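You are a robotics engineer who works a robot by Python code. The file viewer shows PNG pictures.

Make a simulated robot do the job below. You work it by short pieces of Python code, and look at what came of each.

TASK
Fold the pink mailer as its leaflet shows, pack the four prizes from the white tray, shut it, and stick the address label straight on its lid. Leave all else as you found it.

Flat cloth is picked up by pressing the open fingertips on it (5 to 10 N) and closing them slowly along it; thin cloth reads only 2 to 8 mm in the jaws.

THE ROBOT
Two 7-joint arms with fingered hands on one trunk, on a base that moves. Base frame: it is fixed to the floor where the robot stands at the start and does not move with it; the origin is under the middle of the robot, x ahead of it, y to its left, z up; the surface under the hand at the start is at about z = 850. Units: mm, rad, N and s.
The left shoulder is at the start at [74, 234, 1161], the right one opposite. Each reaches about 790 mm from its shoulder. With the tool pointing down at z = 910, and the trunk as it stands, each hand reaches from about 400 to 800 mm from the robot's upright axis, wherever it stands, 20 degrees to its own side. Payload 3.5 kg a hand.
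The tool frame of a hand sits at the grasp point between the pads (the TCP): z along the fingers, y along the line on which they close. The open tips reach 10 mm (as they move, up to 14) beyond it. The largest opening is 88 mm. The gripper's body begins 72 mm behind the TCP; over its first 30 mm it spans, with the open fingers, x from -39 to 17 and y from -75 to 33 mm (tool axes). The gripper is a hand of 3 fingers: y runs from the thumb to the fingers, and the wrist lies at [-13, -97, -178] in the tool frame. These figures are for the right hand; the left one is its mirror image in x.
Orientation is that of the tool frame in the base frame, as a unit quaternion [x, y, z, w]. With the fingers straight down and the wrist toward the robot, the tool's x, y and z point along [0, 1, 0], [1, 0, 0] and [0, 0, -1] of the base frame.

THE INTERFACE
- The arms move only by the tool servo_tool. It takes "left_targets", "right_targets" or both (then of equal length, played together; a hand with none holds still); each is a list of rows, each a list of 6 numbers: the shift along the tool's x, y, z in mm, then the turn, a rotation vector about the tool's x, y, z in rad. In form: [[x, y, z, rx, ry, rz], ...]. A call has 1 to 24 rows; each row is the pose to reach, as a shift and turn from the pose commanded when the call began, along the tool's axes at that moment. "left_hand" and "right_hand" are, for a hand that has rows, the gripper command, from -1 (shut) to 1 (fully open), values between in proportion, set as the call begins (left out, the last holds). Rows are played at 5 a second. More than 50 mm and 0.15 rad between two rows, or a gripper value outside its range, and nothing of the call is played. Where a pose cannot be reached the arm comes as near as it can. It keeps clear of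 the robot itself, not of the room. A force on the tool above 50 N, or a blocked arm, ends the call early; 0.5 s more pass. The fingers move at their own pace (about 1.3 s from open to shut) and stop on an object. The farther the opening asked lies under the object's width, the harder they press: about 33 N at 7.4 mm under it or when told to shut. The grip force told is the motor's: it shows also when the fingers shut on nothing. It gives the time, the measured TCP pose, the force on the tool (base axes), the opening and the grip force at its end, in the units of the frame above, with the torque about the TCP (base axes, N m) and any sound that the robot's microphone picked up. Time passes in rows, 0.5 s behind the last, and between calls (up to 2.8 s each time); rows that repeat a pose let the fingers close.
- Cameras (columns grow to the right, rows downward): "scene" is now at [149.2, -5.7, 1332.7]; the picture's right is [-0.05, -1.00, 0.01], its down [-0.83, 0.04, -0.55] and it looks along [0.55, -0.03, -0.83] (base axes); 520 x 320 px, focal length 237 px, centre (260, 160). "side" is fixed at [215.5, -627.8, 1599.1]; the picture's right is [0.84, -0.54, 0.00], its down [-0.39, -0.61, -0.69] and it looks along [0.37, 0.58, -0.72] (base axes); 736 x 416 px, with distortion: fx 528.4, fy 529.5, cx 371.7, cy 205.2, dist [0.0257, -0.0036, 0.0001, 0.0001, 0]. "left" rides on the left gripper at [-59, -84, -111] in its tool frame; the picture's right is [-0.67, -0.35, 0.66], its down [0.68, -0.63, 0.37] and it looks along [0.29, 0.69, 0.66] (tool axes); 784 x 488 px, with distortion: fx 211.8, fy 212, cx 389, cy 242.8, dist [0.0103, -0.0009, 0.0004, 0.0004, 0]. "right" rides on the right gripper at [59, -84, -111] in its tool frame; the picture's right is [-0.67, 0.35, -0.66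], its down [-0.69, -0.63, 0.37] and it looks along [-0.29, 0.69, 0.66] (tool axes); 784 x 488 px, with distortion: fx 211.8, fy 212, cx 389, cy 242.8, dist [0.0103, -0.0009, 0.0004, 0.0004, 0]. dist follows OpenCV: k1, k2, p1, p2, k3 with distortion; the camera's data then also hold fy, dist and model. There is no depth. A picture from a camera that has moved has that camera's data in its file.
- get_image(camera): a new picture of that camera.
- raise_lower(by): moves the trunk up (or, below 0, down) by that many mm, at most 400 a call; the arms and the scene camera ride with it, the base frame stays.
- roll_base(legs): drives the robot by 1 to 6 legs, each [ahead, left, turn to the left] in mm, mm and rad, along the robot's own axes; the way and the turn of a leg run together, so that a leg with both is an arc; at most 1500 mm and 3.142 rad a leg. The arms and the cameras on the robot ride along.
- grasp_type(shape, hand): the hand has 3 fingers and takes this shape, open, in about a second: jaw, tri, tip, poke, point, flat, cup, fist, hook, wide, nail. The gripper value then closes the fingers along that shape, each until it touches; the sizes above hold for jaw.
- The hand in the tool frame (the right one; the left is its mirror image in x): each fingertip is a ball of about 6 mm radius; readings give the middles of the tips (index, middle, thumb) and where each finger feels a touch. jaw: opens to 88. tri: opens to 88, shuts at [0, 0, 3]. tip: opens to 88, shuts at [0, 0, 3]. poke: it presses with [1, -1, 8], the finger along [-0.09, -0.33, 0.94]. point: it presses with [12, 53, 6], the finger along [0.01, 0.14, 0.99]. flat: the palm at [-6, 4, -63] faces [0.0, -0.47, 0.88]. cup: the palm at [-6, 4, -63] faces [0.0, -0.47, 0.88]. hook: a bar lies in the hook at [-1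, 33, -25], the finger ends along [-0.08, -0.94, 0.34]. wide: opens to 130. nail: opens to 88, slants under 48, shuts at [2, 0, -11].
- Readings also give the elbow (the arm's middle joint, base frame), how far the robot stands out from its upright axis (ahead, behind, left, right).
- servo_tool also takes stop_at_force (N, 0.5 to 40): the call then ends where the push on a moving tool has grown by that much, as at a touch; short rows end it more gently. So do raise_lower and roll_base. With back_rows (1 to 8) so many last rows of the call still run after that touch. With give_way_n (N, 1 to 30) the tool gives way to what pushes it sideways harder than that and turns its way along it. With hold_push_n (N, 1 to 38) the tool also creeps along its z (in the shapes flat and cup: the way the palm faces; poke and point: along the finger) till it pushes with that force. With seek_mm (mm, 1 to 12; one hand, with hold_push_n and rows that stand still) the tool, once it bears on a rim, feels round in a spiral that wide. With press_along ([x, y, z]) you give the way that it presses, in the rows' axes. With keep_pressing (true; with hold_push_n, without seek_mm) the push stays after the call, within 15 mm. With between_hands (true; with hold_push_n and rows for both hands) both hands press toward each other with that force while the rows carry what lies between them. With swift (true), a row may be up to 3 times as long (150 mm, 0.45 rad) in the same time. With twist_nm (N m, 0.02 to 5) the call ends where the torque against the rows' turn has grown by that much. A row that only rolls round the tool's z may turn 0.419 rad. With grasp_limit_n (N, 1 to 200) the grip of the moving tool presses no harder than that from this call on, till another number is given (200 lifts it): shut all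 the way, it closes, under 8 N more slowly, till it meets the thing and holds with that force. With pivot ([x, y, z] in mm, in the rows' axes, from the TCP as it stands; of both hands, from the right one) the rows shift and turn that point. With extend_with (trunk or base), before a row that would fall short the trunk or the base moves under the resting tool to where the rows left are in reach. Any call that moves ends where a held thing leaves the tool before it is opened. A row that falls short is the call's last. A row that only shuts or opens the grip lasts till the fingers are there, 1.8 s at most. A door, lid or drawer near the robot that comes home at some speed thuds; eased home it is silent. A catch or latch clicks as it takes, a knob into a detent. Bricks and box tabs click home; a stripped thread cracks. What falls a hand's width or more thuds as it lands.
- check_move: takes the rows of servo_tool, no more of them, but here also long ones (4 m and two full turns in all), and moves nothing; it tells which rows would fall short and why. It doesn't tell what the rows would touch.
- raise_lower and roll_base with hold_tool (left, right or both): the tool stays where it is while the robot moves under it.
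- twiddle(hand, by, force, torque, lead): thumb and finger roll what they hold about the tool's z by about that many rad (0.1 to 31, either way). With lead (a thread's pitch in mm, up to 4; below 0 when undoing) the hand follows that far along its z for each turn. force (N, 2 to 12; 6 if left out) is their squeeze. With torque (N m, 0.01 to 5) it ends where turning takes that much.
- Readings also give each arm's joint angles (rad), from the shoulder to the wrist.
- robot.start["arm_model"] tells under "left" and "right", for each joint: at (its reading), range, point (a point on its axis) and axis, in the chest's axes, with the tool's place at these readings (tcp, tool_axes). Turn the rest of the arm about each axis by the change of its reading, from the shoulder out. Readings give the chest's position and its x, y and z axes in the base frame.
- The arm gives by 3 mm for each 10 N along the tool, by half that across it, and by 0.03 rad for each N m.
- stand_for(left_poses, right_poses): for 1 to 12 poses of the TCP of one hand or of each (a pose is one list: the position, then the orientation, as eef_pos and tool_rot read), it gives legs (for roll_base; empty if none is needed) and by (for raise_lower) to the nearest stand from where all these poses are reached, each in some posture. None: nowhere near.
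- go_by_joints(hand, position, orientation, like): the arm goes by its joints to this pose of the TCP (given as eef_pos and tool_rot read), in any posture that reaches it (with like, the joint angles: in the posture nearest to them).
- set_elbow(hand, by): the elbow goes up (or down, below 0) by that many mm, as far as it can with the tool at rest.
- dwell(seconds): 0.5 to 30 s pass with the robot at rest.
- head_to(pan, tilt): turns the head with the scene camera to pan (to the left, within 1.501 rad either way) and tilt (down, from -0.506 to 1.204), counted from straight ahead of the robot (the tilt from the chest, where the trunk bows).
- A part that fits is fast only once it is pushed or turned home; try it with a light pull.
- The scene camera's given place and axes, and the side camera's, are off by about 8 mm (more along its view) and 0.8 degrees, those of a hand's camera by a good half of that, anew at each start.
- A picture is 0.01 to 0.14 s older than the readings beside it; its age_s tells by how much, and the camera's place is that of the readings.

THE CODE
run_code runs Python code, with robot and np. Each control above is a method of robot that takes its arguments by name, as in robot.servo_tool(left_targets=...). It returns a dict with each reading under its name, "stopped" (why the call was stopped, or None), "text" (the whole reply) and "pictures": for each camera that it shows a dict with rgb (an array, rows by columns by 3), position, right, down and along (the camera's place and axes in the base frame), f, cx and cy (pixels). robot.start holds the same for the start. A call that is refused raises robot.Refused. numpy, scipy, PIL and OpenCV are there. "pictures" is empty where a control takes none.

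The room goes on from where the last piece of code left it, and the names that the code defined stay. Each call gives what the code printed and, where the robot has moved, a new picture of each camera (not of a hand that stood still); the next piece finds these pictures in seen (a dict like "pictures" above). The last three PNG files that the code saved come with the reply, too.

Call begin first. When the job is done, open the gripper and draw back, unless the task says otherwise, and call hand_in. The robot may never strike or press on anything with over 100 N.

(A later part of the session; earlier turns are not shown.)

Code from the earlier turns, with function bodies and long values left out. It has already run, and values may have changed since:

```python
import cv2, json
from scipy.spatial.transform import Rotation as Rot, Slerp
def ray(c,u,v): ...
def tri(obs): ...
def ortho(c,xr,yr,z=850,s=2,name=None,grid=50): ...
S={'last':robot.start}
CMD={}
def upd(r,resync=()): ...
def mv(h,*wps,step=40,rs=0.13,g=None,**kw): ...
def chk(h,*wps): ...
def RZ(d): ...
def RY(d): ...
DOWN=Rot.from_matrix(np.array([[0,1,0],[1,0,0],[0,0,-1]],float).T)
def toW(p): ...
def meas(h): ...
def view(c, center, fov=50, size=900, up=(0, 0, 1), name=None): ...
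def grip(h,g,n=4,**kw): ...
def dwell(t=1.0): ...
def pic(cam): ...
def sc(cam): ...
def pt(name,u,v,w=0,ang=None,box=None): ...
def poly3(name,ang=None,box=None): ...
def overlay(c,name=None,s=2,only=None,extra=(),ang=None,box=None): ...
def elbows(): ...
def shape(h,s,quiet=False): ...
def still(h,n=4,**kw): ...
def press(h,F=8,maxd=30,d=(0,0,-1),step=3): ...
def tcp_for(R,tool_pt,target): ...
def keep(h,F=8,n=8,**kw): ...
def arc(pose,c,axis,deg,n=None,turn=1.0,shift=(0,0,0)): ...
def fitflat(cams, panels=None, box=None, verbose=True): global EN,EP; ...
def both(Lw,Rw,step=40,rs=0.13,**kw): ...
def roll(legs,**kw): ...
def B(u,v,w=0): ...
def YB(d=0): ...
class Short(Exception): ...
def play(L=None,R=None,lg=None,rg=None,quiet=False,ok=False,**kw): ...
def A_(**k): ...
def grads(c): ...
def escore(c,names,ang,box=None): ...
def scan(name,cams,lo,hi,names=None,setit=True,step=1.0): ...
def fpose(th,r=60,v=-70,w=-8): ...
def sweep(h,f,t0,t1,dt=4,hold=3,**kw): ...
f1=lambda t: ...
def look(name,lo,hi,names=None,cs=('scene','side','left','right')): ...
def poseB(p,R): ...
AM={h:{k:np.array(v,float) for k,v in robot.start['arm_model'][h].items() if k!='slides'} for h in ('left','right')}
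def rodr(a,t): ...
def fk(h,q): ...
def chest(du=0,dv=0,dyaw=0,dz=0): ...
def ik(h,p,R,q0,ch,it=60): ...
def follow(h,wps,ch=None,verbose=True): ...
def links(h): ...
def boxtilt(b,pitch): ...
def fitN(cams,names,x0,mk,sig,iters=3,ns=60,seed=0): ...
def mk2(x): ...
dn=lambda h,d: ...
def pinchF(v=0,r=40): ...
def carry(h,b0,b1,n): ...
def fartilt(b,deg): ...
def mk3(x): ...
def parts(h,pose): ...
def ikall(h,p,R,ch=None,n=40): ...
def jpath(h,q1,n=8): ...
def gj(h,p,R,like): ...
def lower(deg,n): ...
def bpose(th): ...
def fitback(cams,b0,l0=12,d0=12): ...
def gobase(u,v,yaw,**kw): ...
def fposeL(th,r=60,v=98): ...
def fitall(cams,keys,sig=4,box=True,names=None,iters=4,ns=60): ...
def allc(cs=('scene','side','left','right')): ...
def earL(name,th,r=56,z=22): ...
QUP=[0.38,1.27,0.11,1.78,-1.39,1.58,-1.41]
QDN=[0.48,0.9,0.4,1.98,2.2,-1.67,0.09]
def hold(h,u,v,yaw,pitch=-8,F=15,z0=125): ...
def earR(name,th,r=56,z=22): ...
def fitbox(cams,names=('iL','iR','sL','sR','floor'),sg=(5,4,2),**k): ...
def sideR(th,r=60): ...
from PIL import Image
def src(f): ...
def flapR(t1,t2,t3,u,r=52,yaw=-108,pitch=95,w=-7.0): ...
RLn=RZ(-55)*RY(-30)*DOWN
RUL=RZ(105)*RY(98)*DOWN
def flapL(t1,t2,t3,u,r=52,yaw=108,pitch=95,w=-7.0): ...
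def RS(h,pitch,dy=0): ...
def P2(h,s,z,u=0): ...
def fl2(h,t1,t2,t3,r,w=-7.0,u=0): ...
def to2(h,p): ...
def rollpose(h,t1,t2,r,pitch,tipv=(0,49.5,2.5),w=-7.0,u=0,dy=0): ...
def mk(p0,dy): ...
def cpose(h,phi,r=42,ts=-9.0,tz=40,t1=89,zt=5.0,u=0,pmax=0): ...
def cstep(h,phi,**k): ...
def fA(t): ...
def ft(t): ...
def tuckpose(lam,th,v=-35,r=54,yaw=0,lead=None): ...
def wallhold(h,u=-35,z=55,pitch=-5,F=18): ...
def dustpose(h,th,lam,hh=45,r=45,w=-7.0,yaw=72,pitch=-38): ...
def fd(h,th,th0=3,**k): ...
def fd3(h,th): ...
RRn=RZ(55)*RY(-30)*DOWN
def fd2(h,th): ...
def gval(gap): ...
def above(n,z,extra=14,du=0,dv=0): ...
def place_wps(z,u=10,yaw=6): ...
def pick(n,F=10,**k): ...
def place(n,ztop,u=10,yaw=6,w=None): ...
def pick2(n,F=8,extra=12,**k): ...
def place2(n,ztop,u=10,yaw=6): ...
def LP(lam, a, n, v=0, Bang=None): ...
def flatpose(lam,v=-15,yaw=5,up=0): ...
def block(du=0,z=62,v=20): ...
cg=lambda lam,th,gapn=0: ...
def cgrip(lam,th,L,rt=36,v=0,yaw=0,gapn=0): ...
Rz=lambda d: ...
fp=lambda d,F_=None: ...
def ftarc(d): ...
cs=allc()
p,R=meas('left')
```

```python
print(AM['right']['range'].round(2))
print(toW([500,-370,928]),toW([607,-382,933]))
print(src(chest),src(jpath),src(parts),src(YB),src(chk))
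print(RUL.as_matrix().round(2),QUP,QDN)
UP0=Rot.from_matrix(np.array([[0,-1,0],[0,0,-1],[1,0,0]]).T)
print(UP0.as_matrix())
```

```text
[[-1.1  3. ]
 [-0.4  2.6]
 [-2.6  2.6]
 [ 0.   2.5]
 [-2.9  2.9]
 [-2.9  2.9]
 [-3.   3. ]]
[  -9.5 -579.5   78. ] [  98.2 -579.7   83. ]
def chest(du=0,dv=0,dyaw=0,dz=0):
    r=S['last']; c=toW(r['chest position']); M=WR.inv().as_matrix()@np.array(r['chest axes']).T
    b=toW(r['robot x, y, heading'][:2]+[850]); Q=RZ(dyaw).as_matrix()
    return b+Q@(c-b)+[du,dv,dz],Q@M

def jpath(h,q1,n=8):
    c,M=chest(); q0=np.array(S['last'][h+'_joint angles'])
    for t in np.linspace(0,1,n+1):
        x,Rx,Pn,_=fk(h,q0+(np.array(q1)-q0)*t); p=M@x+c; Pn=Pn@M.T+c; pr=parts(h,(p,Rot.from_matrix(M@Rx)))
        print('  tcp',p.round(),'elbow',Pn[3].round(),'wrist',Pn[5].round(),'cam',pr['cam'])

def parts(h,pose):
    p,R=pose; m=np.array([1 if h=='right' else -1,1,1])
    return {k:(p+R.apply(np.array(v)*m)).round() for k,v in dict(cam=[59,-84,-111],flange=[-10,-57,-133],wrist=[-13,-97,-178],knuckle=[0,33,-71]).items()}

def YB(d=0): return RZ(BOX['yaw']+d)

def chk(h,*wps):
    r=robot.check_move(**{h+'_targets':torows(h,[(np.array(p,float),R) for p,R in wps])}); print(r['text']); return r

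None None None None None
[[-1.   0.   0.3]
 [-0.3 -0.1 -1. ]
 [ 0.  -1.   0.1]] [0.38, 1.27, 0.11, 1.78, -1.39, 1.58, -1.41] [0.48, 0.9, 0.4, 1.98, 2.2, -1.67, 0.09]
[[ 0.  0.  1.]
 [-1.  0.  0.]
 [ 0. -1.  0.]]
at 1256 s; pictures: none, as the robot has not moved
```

```python
rng=np.random.default_rng(0)
def sols(h,p,R,ch,n=40):
    lo,hi=AM[h]['range'].T; out=[]
    for i in range(n):
        q,e,Pn=ik(h,p,R,lo+(hi-lo)*(0.1+0.8*rng.random(7)),ch,it=120)
        if e<1.5: out.append((np.minimum(q-lo,hi-q).min(),q,Pn))
    out.sort(key=lambda t:-t[0]); return out
b=toW(S['last']['robot x, y, heading'][:2]+[850]); print(b, chest()[0])
for yaw in (-30,0,30,50):
    R=RZ(yaw)*UP0
    s=sols('right',np.array([0,-617,80.]),R,chest(du=0,dv=-330))
    print('yaw',yaw,len(s))
    seen_=[]
    for m,q,Pn in s:
        if any(np.abs(q-k).max()<0.8 for k in seen_): continue
        seen_.append(q); print('  m %.2f'%m,q.round(2).tolist(),'elbow',Pn[3].round())
```

```text
[-586.3   -3.6    0. ] [-567.9   -0.9  299.2]
yaw -30 20
  m 0.65 [0.59, 0.39, -0.31, 1.86, 0.4, -1.95, -1.59] elbow [-366. -658.   53.]
  m 0.62 [1.34, 1.03, -1.47, 1.89, 1.01, -1.77, -0.68] elbow [-277. -754.  275.]
  m 0.60 [0.58, 0.37, -0.29, 1.86, 2.26, 1.94, 0.26] elbow [-367. -654.   51.]
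  m 0.07 [2.07, 0.72, -2.49, 1.88, -2.74, 1.21, 2.24] elbow [-237. -631.  425.]
  m 0.04 [0.59, -0.36, 0.33, 1.86, -0.28, -1.45, -2.52] elbow [-396. -457.   46.]
yaw 0 16
  m 0.53 [0.41, 0.52, -0.12, 1.99, 0.69, -1.51, -2.28] elbow [-414. -706.   49.]
  m 0.50 [0.86, 1.21, -0.97, 2.01, 0.68, -1.17, -1.52] elbow [-363. -818.  228.]
  m 0.43 [1.76, 1.22, -2.14, 2.01, 0.45, -0.95, -0.83] elbow [-301. -773.  374.]
  m 0.11 [0.43, 0.07, 0.2, 1.99, 2.75, 1.61, -0.54] elbow [-414. -587.   15.]
  m 0.04 [2.02, -0.36, 2.52, 2.0, 0.04, -1.26, 1.65] elbow [-275. -374.  318.]
yaw 30 36
  m 0.66 [0.92, 1.41, -1.11, 1.86, -2.2, 0.38, 0.36] elbow [-387. -840.  277.]
  m 0.65 [1.52, 1.43, -1.89, 1.86, 0.08, -0.16, -1.44] elbow [-353. -820.  350.]
  m 0.65 [1.18, 1.45, -1.45, 1.86, 0.88, -0.25, -2.31] elbow [-373. -835.  311.]
  m 0.43 [0.4, 0.83, -0.12, 1.83, -2.43, 1.14, -0.45] elbow [-425. -781.  104.]
  m 0.21 [1.77, -0.19, 2.24, 1.85, 1.98, 1.98, -2.69] elbow [-239. -437.  276.]
  m 0.20 [1.86, 1.31, -2.37, 1.85, -0.83, -0.29, -0.32] elbow [-325. -789.  393.]
  m 0.17 [0.78, -0.2, 0.91, 1.85, 2.69, 2.15, -1.81] elbow [-343. -507.   60.]
  m 0.11 [0.7, -0.13, 0.79, 1.85, 1.1, -2.1, 2.89] elbow [-355. -528.   47.]
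  m 0.09 [1.54, -0.31, 1.92, 1.86, 0.42, -2.14, 2.08] elbow [-260. -428.  213.]
  m 0.04 [1.42, 1.44, -1.76, 1.86, -2.82, 0.18, 1.25] elbow [-359. -825.  338.]
yaw 50 29
  m 0.92 [0.51, 1.0, -0.26, 1.59, -1.84, 1.11, -1.02] elbow [-403. -806.  151.]
  m 0.90 [0.95, 1.38, -1.1, 1.61, -1.0, 0.56, -1.14] elbow [-379. -836.  274.]
  m 0.77 [1.44, 1.41, -1.8, 1.62, -0.2, 0.41, -1.69] elbow [-351. -820.  336.]
  m 0.53 [0.76, 1.3, -0.81, 1.61, 2.22, -0.69, 2.47] elbow [-389. -836.  241.]
  m 0.27 [1.45, -0.13, 1.82, 1.62, 0.66, -2.58, 2.22] elbow [-240. -484.  202.]
  m 0.21 [0.54, 0.43, 0.34, 1.59, -2.66, 1.86, -1.44] elbow [-379. -689.   58.]
  m 0.16 [1.83, 1.28, -2.41, 1.6, -2.25, -0.52, 1.01] elbow [-317. -784.  387.]
  m 0.04 [1.9, 0.19, 2.53, 1.6, -0.39, -1.93, 1.35] elbow [-212. -527.  343.]
  m 0.04 [1.9, 1.22, -2.53, 1.6, 0.76, 0.58, -2.51] elbow [-307. -772.  396.]
at 1256 s; pictures: none, as the robot has not moved
```

```python
upd(robot.head_to(pan=-0.9,tilt=0.8))
c=pic('scene')
Image.fromarray(c['rgb']).resize((1300,800),Image.BICUBIC).save('a.png')
ortho(c,(-1300,300),(-1500,100),z=-850,s=0.6,name='b.png',grid=200)
```

```text
at 1258 s; pictures: scene, side, a.png, b.png
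```

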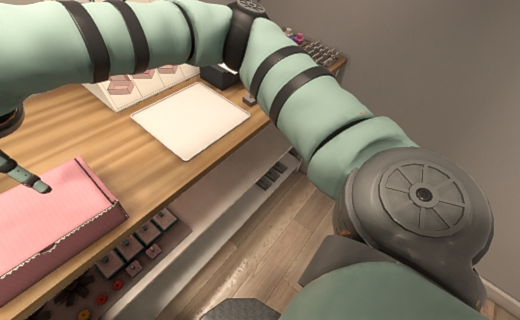

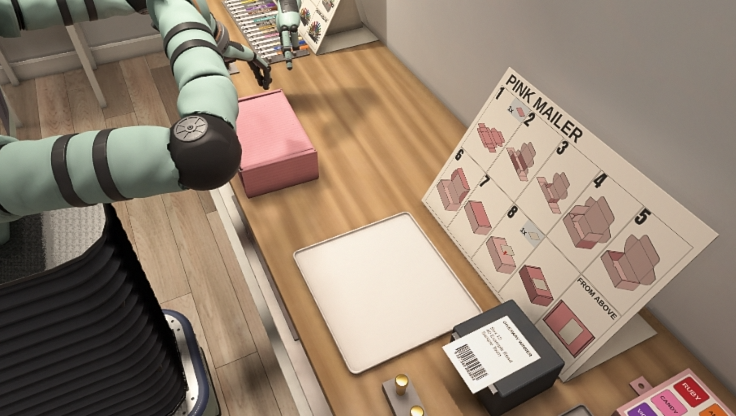

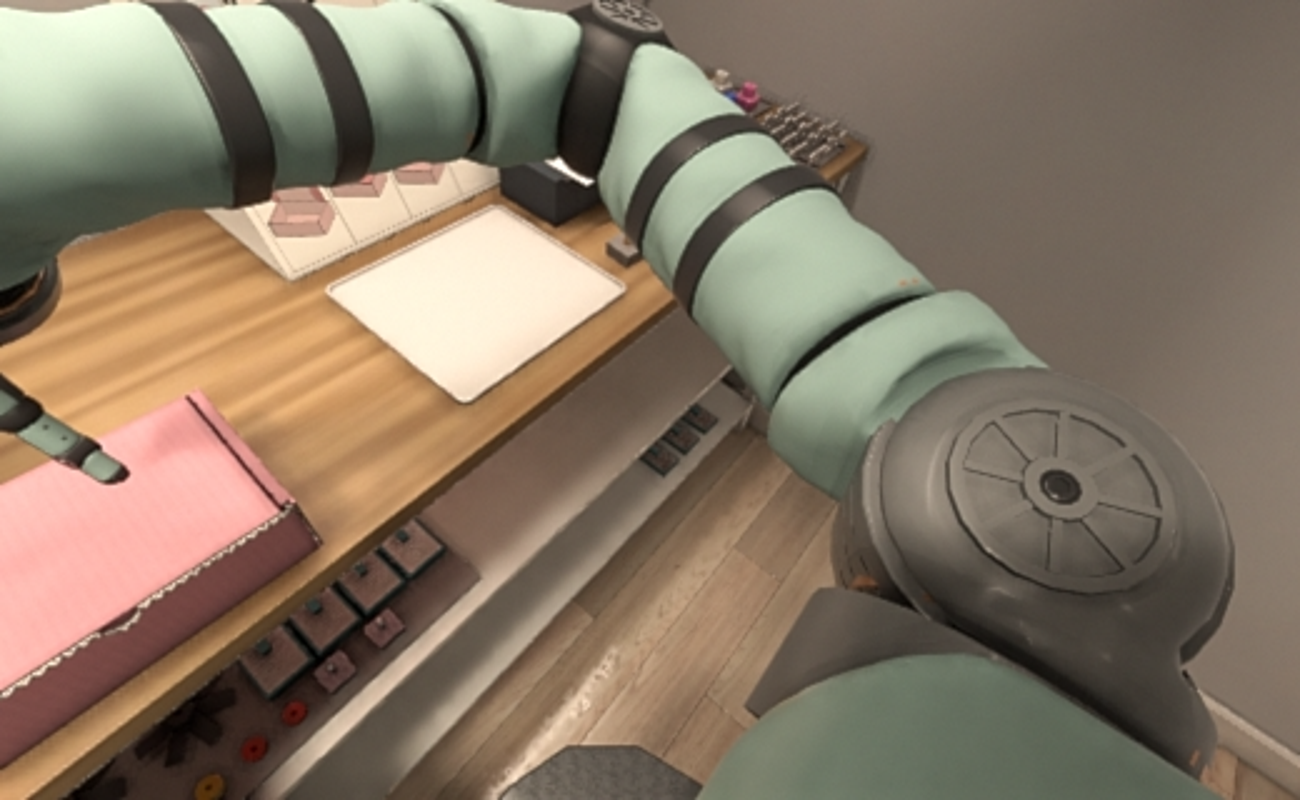

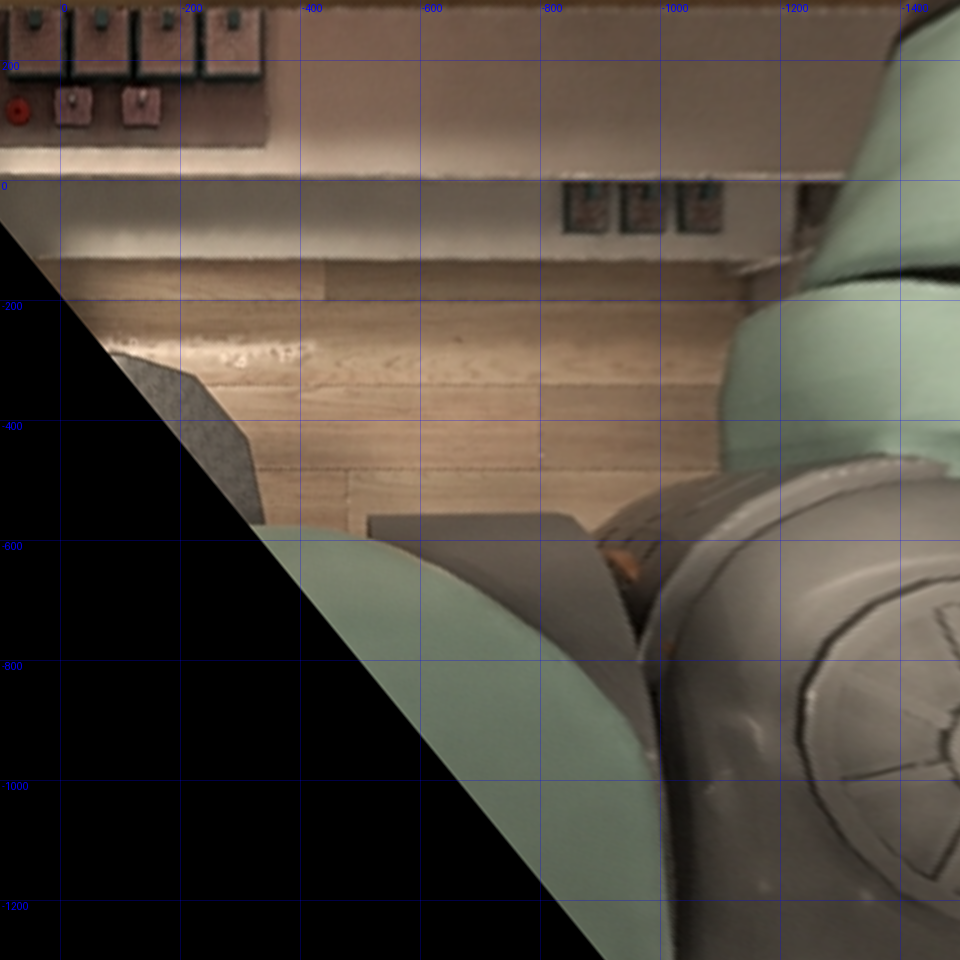

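```python
upd(robot.head_to(pan=-0.3,tilt=0.8))
follow('left',[([-60,180,200],YB(-60)*DOWN),([-90,250,200],RZ(-40)*DOWN)])
r=mv('left',([-60,180,200],YB(-60)*DOWN),([-90,250,200],RZ(-40)*DOWN))
r=mv('right',([-90,-200,200],RZ(25)*DOWN))
elbows()
r=gobase(-586,-300,0)
print(toW(S['last']['robot x, y, heading'][:2]+[850]),CMD['right'][0],CMD['left'][0],meas('right')[0])
```

```text
l err 0 q [1.17, 1.07, -0.58, 1.73, 2.11, -1.61, 0.23] elbow [-295.  445.  267.] wrist [-94. 272. 378.]
  l err 0 q [0.99, 1.36, -0.49, 1.96, 1.98, -1.46, 0.54] elbow [-364.  501.  291.] wrist [-156.  322.  378.]
L p [-87.9 250.  200.6] err [ 2.1 -0.   0.6] dR 0.005 F [ 0.5 -0.3  0.8] gap 0.0 gf 0.1 tips [[-54, 207, 200], [-88, 260, 249], [-77, 223, 223]]
R p [ -90.6 -201.2  202. ] err [-0.6 -1.2  2. ] dR 0.005 F [-0.4 -0.4 -0.4] gap 82.5 gf 0.2 tips [[-47, -176, 199], [-41, -187, 199], [-137, -223, 201]]
elbows [-369.5  503.5  300.8] [-340.6 -484.1  315.1] jL [1.009, 1.389, -0.531, 1.962, 1.99, -1.415, 0.518] jR [1.234, 1.304, -0.752, 2.086, 1.761, -1.499, 1.079]
base [-583.5 -302. ] -0.3 None
[-583.5 -302.     0. ] [ -94.1 -501.5  200.3] [-89.8 -50.7 200.9] [ -94.1 -501.5  200.3]
at 1266 s; pictures: scene, right, left, side
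```

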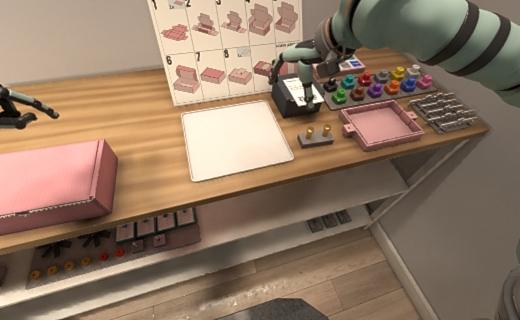

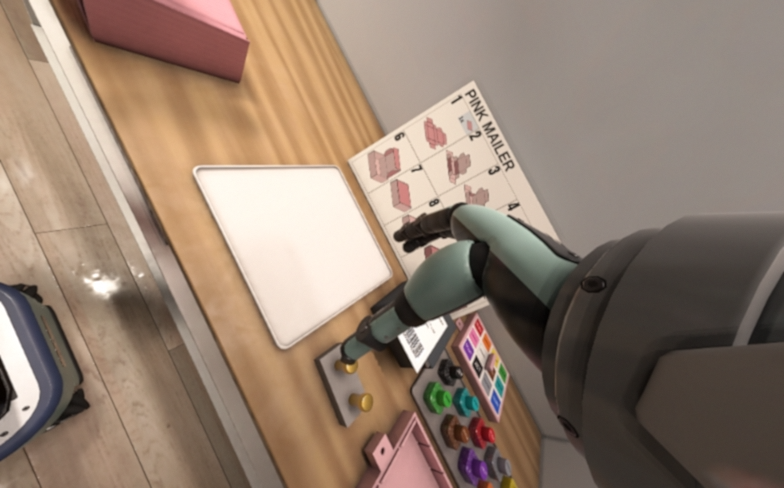

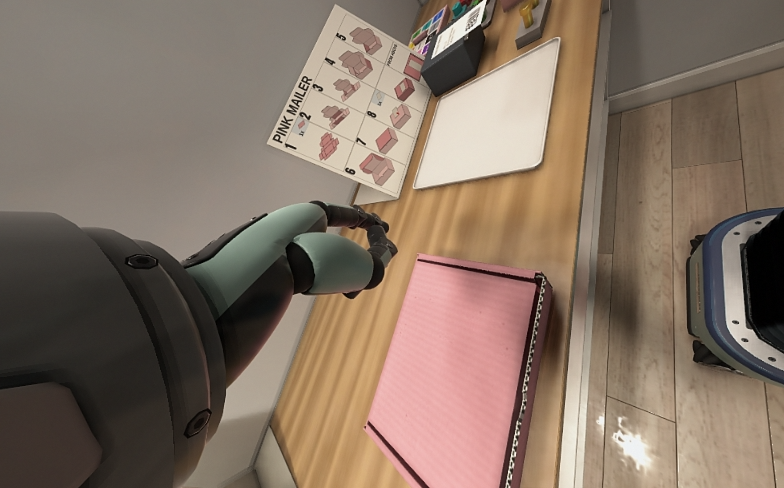

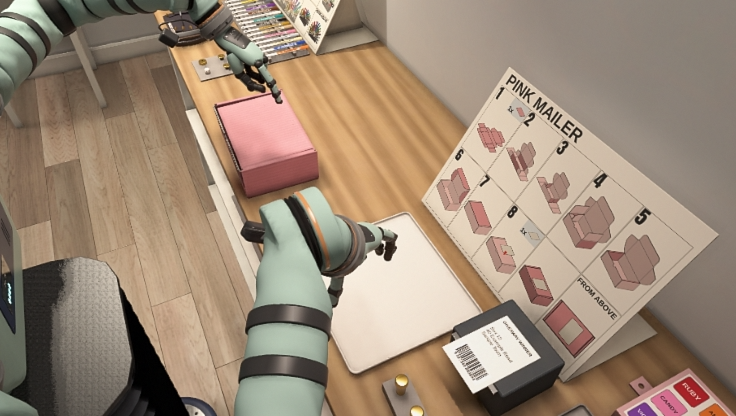

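```python
cs=allc()
view(cs[1],B(0,0,50),fov=18,size=(1000,900),name='a.png')
im=cs[1]['rgb']
Image.fromarray(im[280:370,530:610]).resize((960,1080),Image.BICUBIC).save('b.png')
view(cs[0],[20,-610,50],fov=30,size=(1000,900),name='c.png')
```

```text
at 1266 s; pictures: a.png, b.png, c.png
```

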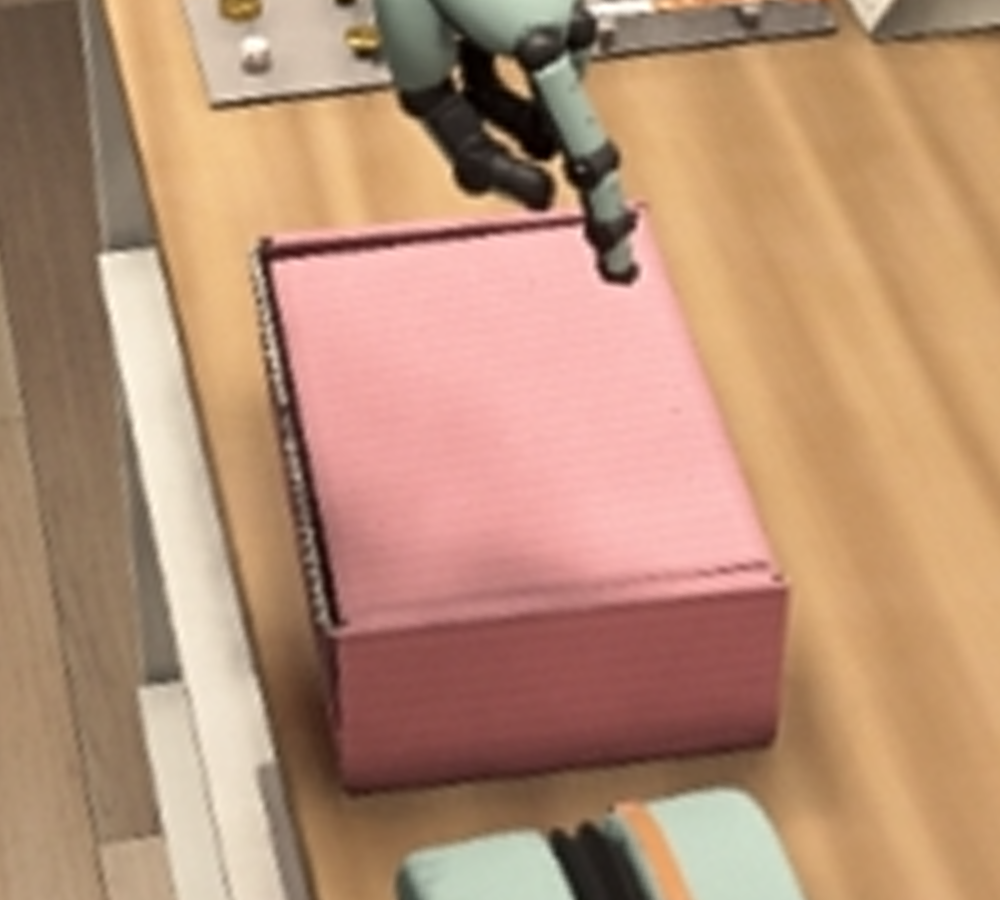

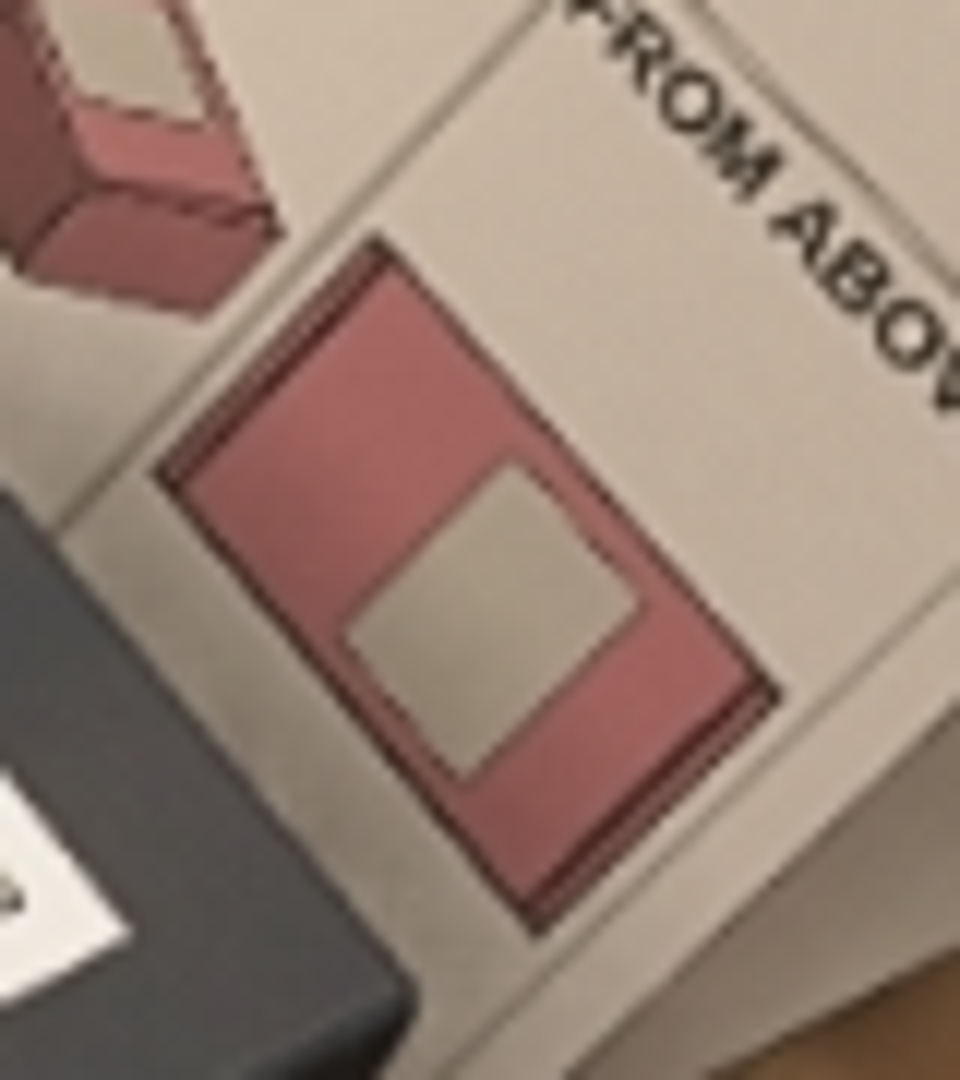

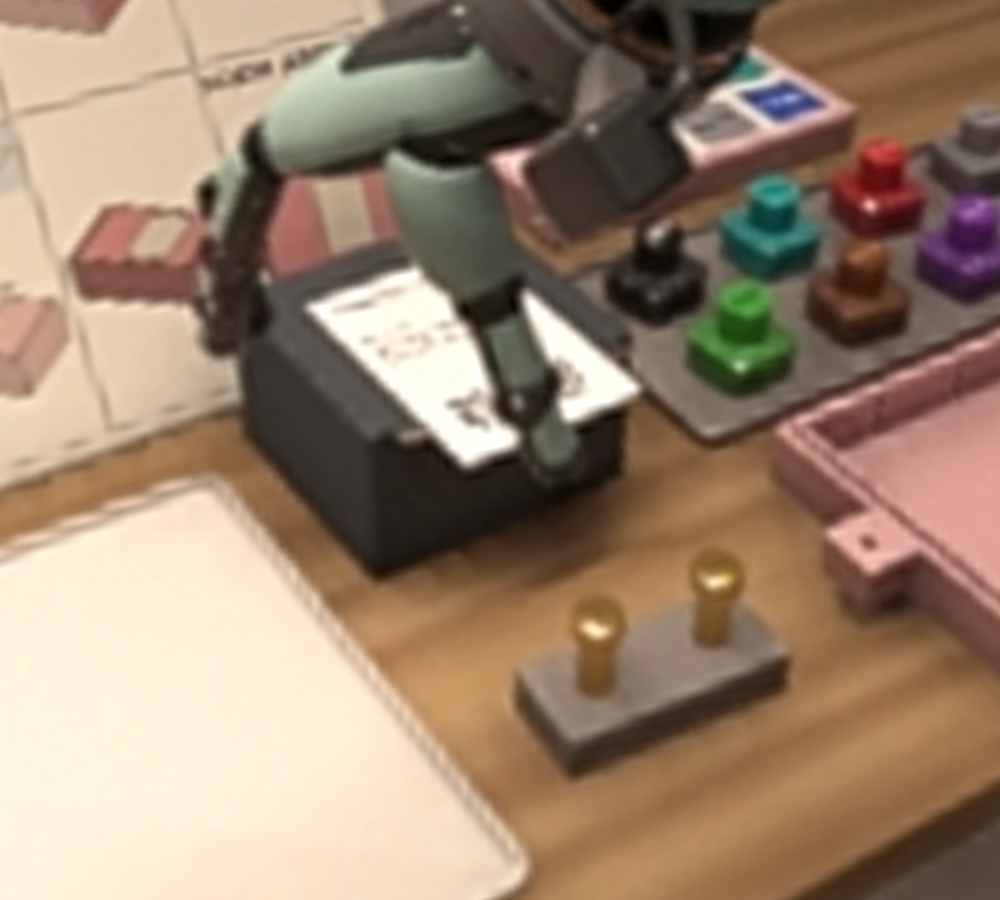

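```python
Hh=cv2.getPerspectiveTransform(np.float32([[378,235],[783,692],[537,938],[157,475]]),np.float32([[75,116],[75,-116],[-75,-116],[-75,116]]))
q=cv2.perspectiveTransform(np.float32([[[515,457],[643,603],[466,785],[342,635]]]),Hh)[0]; print(q.round(1),q.mean(0))
vs=view(cs[0],[20,-610,50],fov=30,size=(1000,900))
v1=view(cs[1],[0,-610,50],fov=24,size=(1000,900),name='a.png')
v3=view(cs[3],[0,-610,50],fov=60,size=(1000,900),name='b.png')
v2=view(cs[2],[0,-610,50],fov=24,size=(1000,900),name='c.png')
```

```text
[[ 55.3  15.9]
 [ 55.3 -57.3]
 [-56.  -57.5]
 [-55.9  16.8]] [ -0.3 -20.5]
at 1266 s; pictures: a.png, b.png, c.png
```

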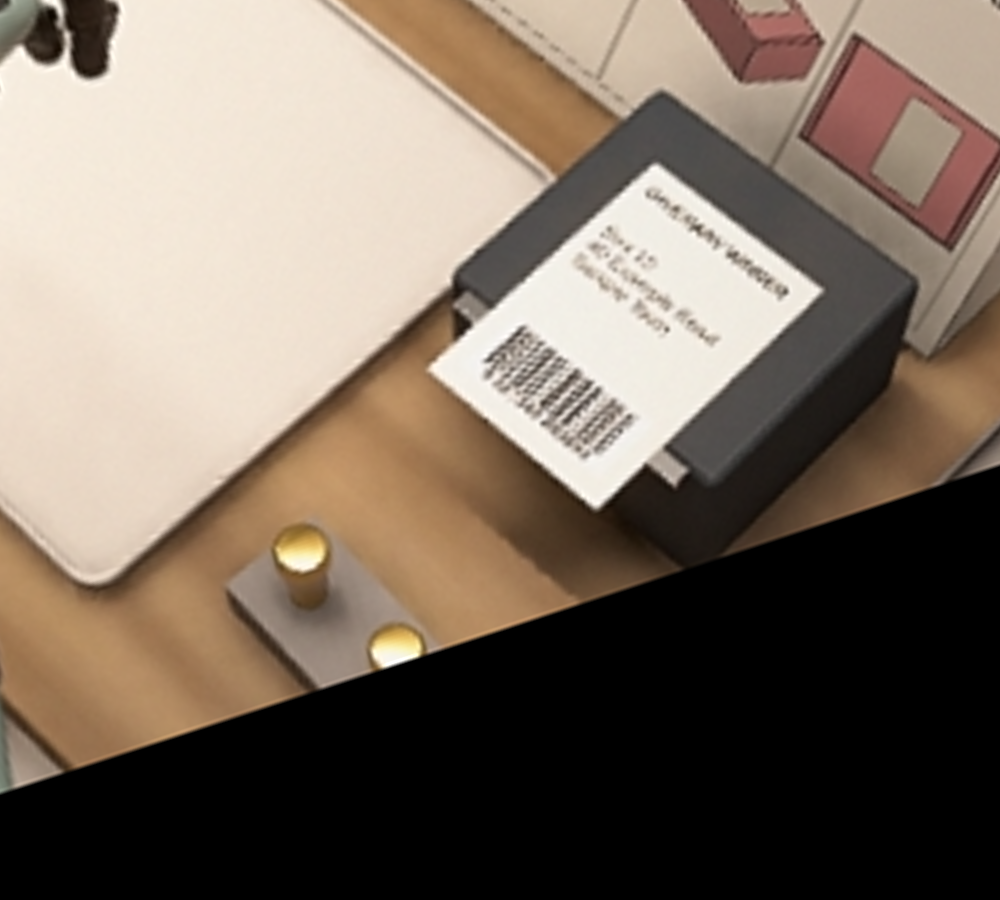

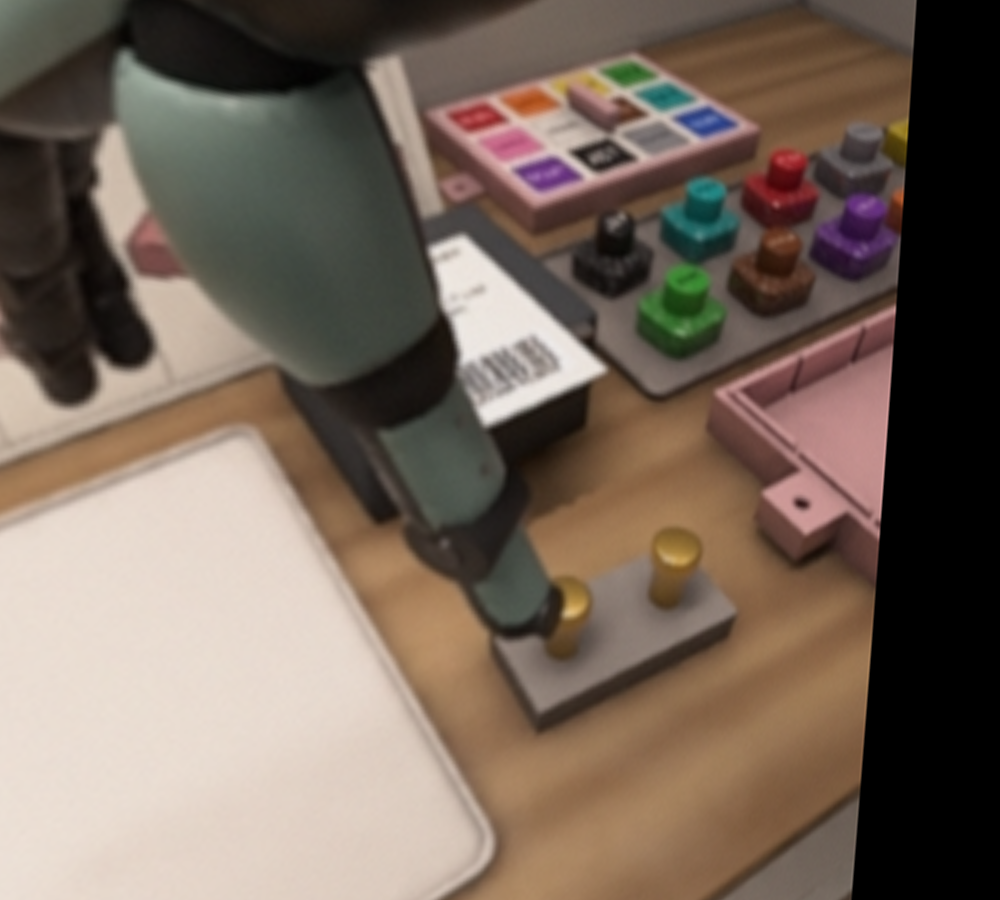

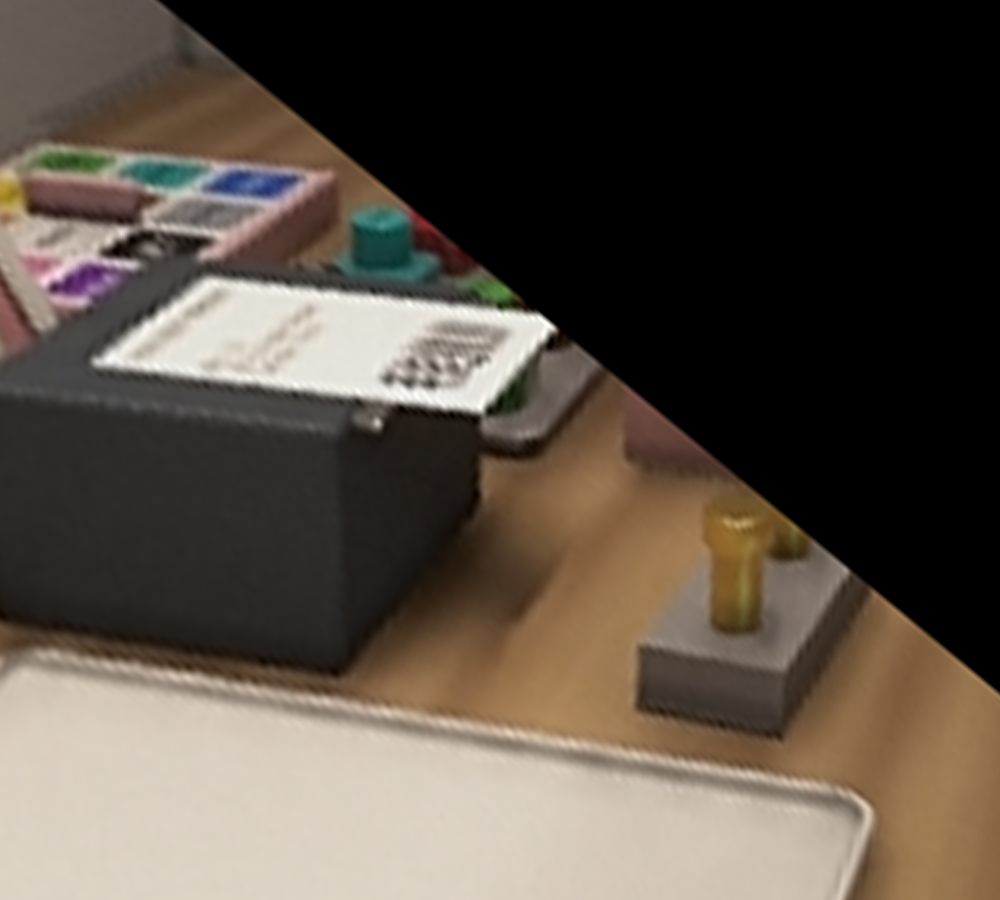

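```python
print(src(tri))
T={}
T['NL']=tri([(vs,464,467),(v1,429,370),(v2,481,414)])
T['NR']=tri([(vs,641,391),(v1,597,511),(v3,607,370)])
T['FL']=tri([(vs,305,305),(v1,654,163),(v2,93,362)])
T['FR']=tri([(v1,823,290),(v3,464,234),(v2,206,278)])
T['pin1']=tri([(vs,599,615),(v1,301,546),(v2,738,507),(v3,568,595)])
T['pin2']=tri([(vs,717,570),(v1,397,645),(v3,677,547)])
T['prFLb']=tri([(vs,378,575),(v2,343,673),(v3,378,522)])
T['barL']=tri([(vs,395,437),(v1,455,303),(v2,378,422)])
for k,v in T.items(): print(k,v)
```

```text
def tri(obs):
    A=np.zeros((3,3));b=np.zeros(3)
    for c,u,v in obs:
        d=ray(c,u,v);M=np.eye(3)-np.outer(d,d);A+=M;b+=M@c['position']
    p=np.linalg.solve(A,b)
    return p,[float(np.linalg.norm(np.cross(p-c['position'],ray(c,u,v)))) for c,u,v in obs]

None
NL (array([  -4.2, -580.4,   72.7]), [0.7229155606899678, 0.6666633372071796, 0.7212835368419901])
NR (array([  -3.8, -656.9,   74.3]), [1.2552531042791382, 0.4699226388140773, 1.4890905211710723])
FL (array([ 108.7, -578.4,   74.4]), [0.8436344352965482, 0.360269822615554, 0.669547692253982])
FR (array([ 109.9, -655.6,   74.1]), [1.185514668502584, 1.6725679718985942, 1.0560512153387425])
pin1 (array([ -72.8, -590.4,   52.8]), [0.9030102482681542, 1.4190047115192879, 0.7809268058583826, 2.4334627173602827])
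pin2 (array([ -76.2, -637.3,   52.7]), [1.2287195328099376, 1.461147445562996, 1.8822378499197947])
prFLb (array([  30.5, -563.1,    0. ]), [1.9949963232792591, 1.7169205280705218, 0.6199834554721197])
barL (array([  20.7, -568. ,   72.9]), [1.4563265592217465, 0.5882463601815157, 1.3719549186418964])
at 1266 s; pictures: none, as the robot has not moved
```

```python
PU=lambda pitch,yaw=0: RZ(yaw)*RY(pitch)*UP0
q0=np.array(S['last']['right_joint angles']); print(q0)
tgt=np.array([-30,-480,190.])
s=sols('right',tgt,PU(25),chest(),n=60)
s.sort(key=lambda t:np.abs(t[1]-q0).sum())
for m,q,Pn in s[:6]: print('m %.2f'%m,q.round(2).tolist(),Pn[3].round())
q1=s[0][1]; jpath('right',q1)
q=q1
for p_,R_ in [([4,-550,120],PU(25)),([4,-550,74],PU(25)),([4,-618,74],PU(25)),([0,-618,170],PU(10))]:
    q,e,Pn=ik('right',np.array(p_,float),R_,q,chest(),it=200); print(round(e),q.round(2).tolist(),Pn[3].round(),Pn[5].round())
```

```text
[ 1.2  1.3 -0.8  2.1  1.8 -1.5  1.1]
m 0.56 [1.26, 0.94, -0.78, 1.95, 1.77, -2.09, -1.32] [-272. -712.  264.]
m 0.55 [1.41, 1.04, -0.99, 1.96, 1.76, -1.88, -1.36] [-276. -722.  307.]
m 0.55 [1.48, 1.07, -1.08, 1.96, 1.76, -1.79, -1.37] [-278. -723.  324.]
m 0.04 [1.02, 0.56, -0.34, 1.94, 1.94, -2.82, -1.09] [-272. -644.  162.]
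m 0.04 [1.02, 0.56, -0.34, 1.94, 1.93, -2.82, -1.09] [-272. -643.  161.]
m 0.04 [1.02, 0.56, -0.34, 1.94, 1.93, -2.82, -1.09] [-272. -643.  161.]
  tcp [ -97. -501.  203.] elbow [-340. -783.  315.] wrist [-180. -554.  381.] cam [-198. -483.  314.]
  tcp [ -93. -509.  195.] elbow [-330. -776.  308.] wrist [-175. -544.  377.] cam [-205. -496.  296.]
  tcp [ -86. -515.  190.] elbow [-321. -768.  301.] wrist [-170. -534.  374.] cam [-205. -513.  283.]
  tcp [ -77. -518.  187.] elbow [-311. -760.  295.] wrist [-166. -524.  370.] cam [-198. -531.  277.]
  tcp [ -67. -518.  187.] elbow [-303. -751.  288.] wrist [-162. -513.  366.] cam [-185. -547.  277.]
  tcp [ -56. -515.  188.] elbow [-295. -742.  282.] wrist [-158. -502.  363.] cam [-167. -558.  282.]
  tcp [ -46. -507.  189.] elbow [-287. -732.  276.] wrist [-155. -491.  360.] cam [-144. -561.  291.]
  tcp [ -37. -495.  190.] elbow [-279. -722.  270.] wrist [-152. -479.  356.] cam [-119. -555.  302.]
  tcp [ -30. -480.  190.] elbow [-272. -712.  264.] wrist [-150. -467.  353.] cam [ -95. -539.  313.]
0 [1.0, 0.95, -0.64, 1.83, 1.52, -1.87, -1.69] [-309. -737.  209.] [-116. -537.  283.]
0 [0.91, 0.91, -0.65, 1.8, 1.38, -1.78, -1.75] [-320. -733.  182.] [-116. -537.  237.]
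0 [0.81, 1.03, -0.56, 1.77, 1.41, -1.66, -1.95] [-351. -766.  192.] [-116. -605.  237.]
0 [0.79, 1.14, -0.44, 1.98, 1.31, -1.6, -1.87] [-367. -786.  217.] [-158. -605.  296.]
at 1266 s; pictures: none, as the robot has not moved
```

```python
r=gj('right',tgt,PU(25),q1)
CMD['right']=(tgt,PU(25))
grip('right',gval(20),6)
r=mv('right',([0,-470,130],PU(20)))
cs=allc()
view(cs[2],meas('right')[0]+[-30,0,0],fov=30,size=(1000,900),name='c.png')
```

```text
R p [ -29.7 -478.5  189.2] err [0. 0. 0.] dR 0.000 F [ 0.1  0.1 -0.3] gap 82.5 gf 0.0 tips [[-49, -483, 142], [-48, -470, 142], [-7, -478, 235]]
elbows [-368.4  204.5  303.6] [-274.4 -715.4  275.9] jL [1.011, 1.388, -0.534, 1.963, 1.988, -1.417, 0.52] jR [1.292, 0.965, -0.817, 1.974, 1.778, -2.054, -1.314]
R p [ -29.7 -478.8  189.2] err [ 0.3  1.2 -0.8] dR 0.004 F [-0.1  0.1  0.1] gap 19.8 gf 0.1 tips [[-33, -484, 173], [-33, -469, 174], [-21, -478, 204]]
R p [  -0.3 -470.3  131.8] err [-0.3 -0.3  1.8] dR 0.003 F [ 0.9 -0.  -0.5] gap 19.8 gf 0.0 tips [[-2, -475, 115], [-3, -461, 116], [8, -470, 147]]
at 1272 s; pictures: scene, right, side, c.png
```

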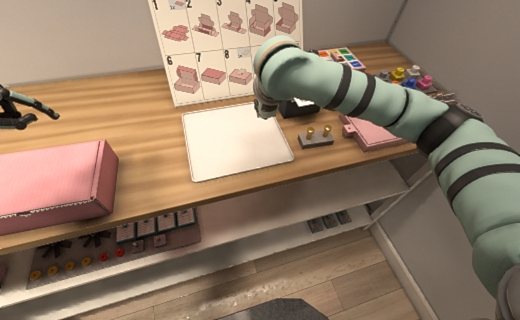

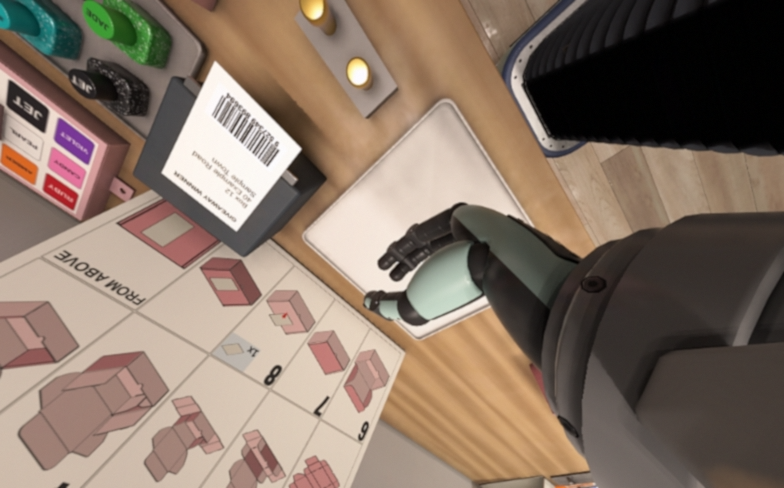

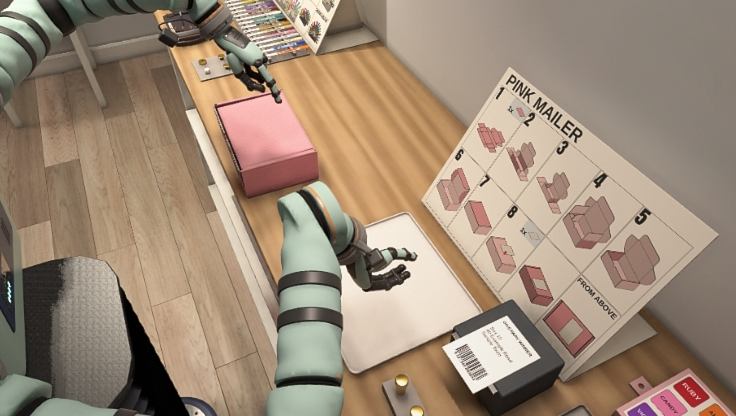

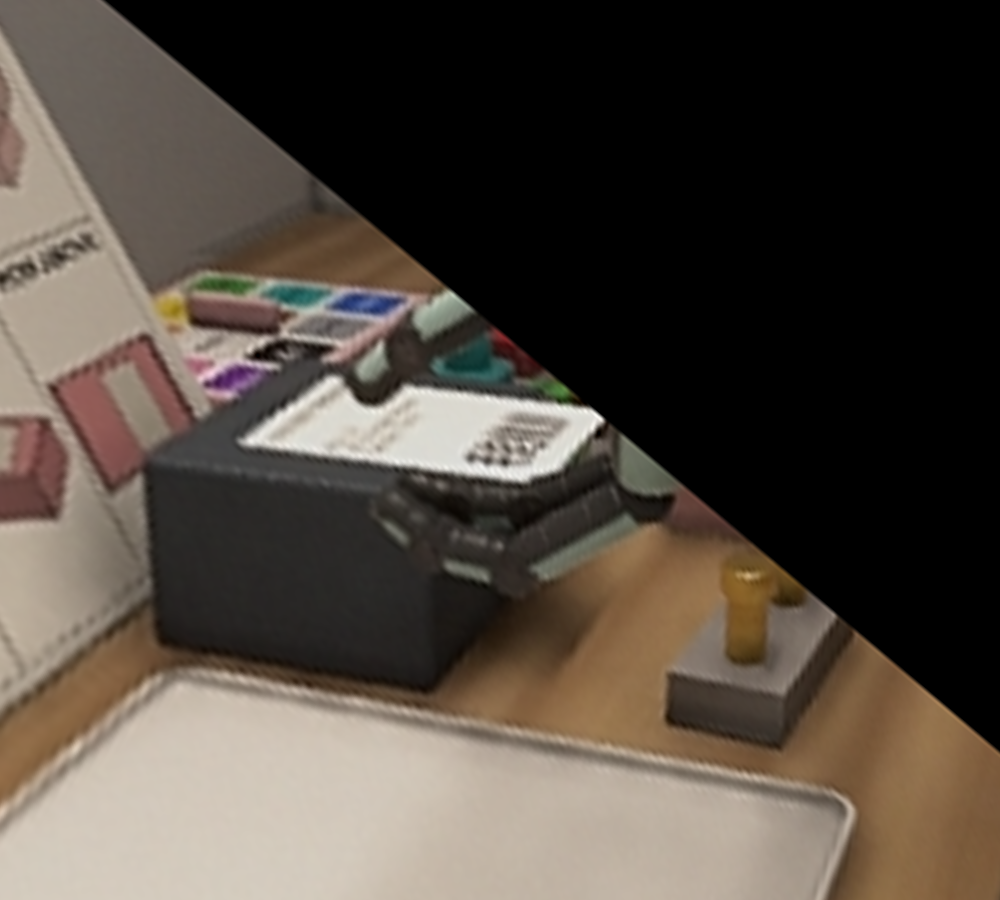

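```python
vv=view(cs[2],meas('right')[0]+[-30,0,0],fov=30,size=(1000,900))
p,R=meas('right')
def onv(c,u,v,V):
    d=ray(c,u,v); return c['position']+d*(V-c['position'][1])/d[1]
for k,uv in dict(tipc=(397,503),dip=(415,570),pip=(510,597),mid=(580,560),mcp=(660,517)).items():
    w=onv(vv,*uv,-461); print(k,(w-p).round(0),R.inv().apply(w-p).round(0))
v3=view(cs[3],[40,-618,74],fov=60,size=(1000,900),up=(1,0,0),name='b.png')
im=ortho(cs[3],(-100,140),(-700,-540),z=74,s=4,name='a.png',grid=20)
```

```text
tipc [ -4.   9. -15.] [-9. 16.  2.]
dip [ -9.   9. -34.] [-9. 35.  3.]
pip [-36.   9. -38.] [ -9.  48. -21.]
mid [-56.   9. -24.] [ -9.  41. -44.]
mcp [-77.   9.  -8.] [ -9.  34. -70.]
at 1272 s; pictures: b.png, a.png
```

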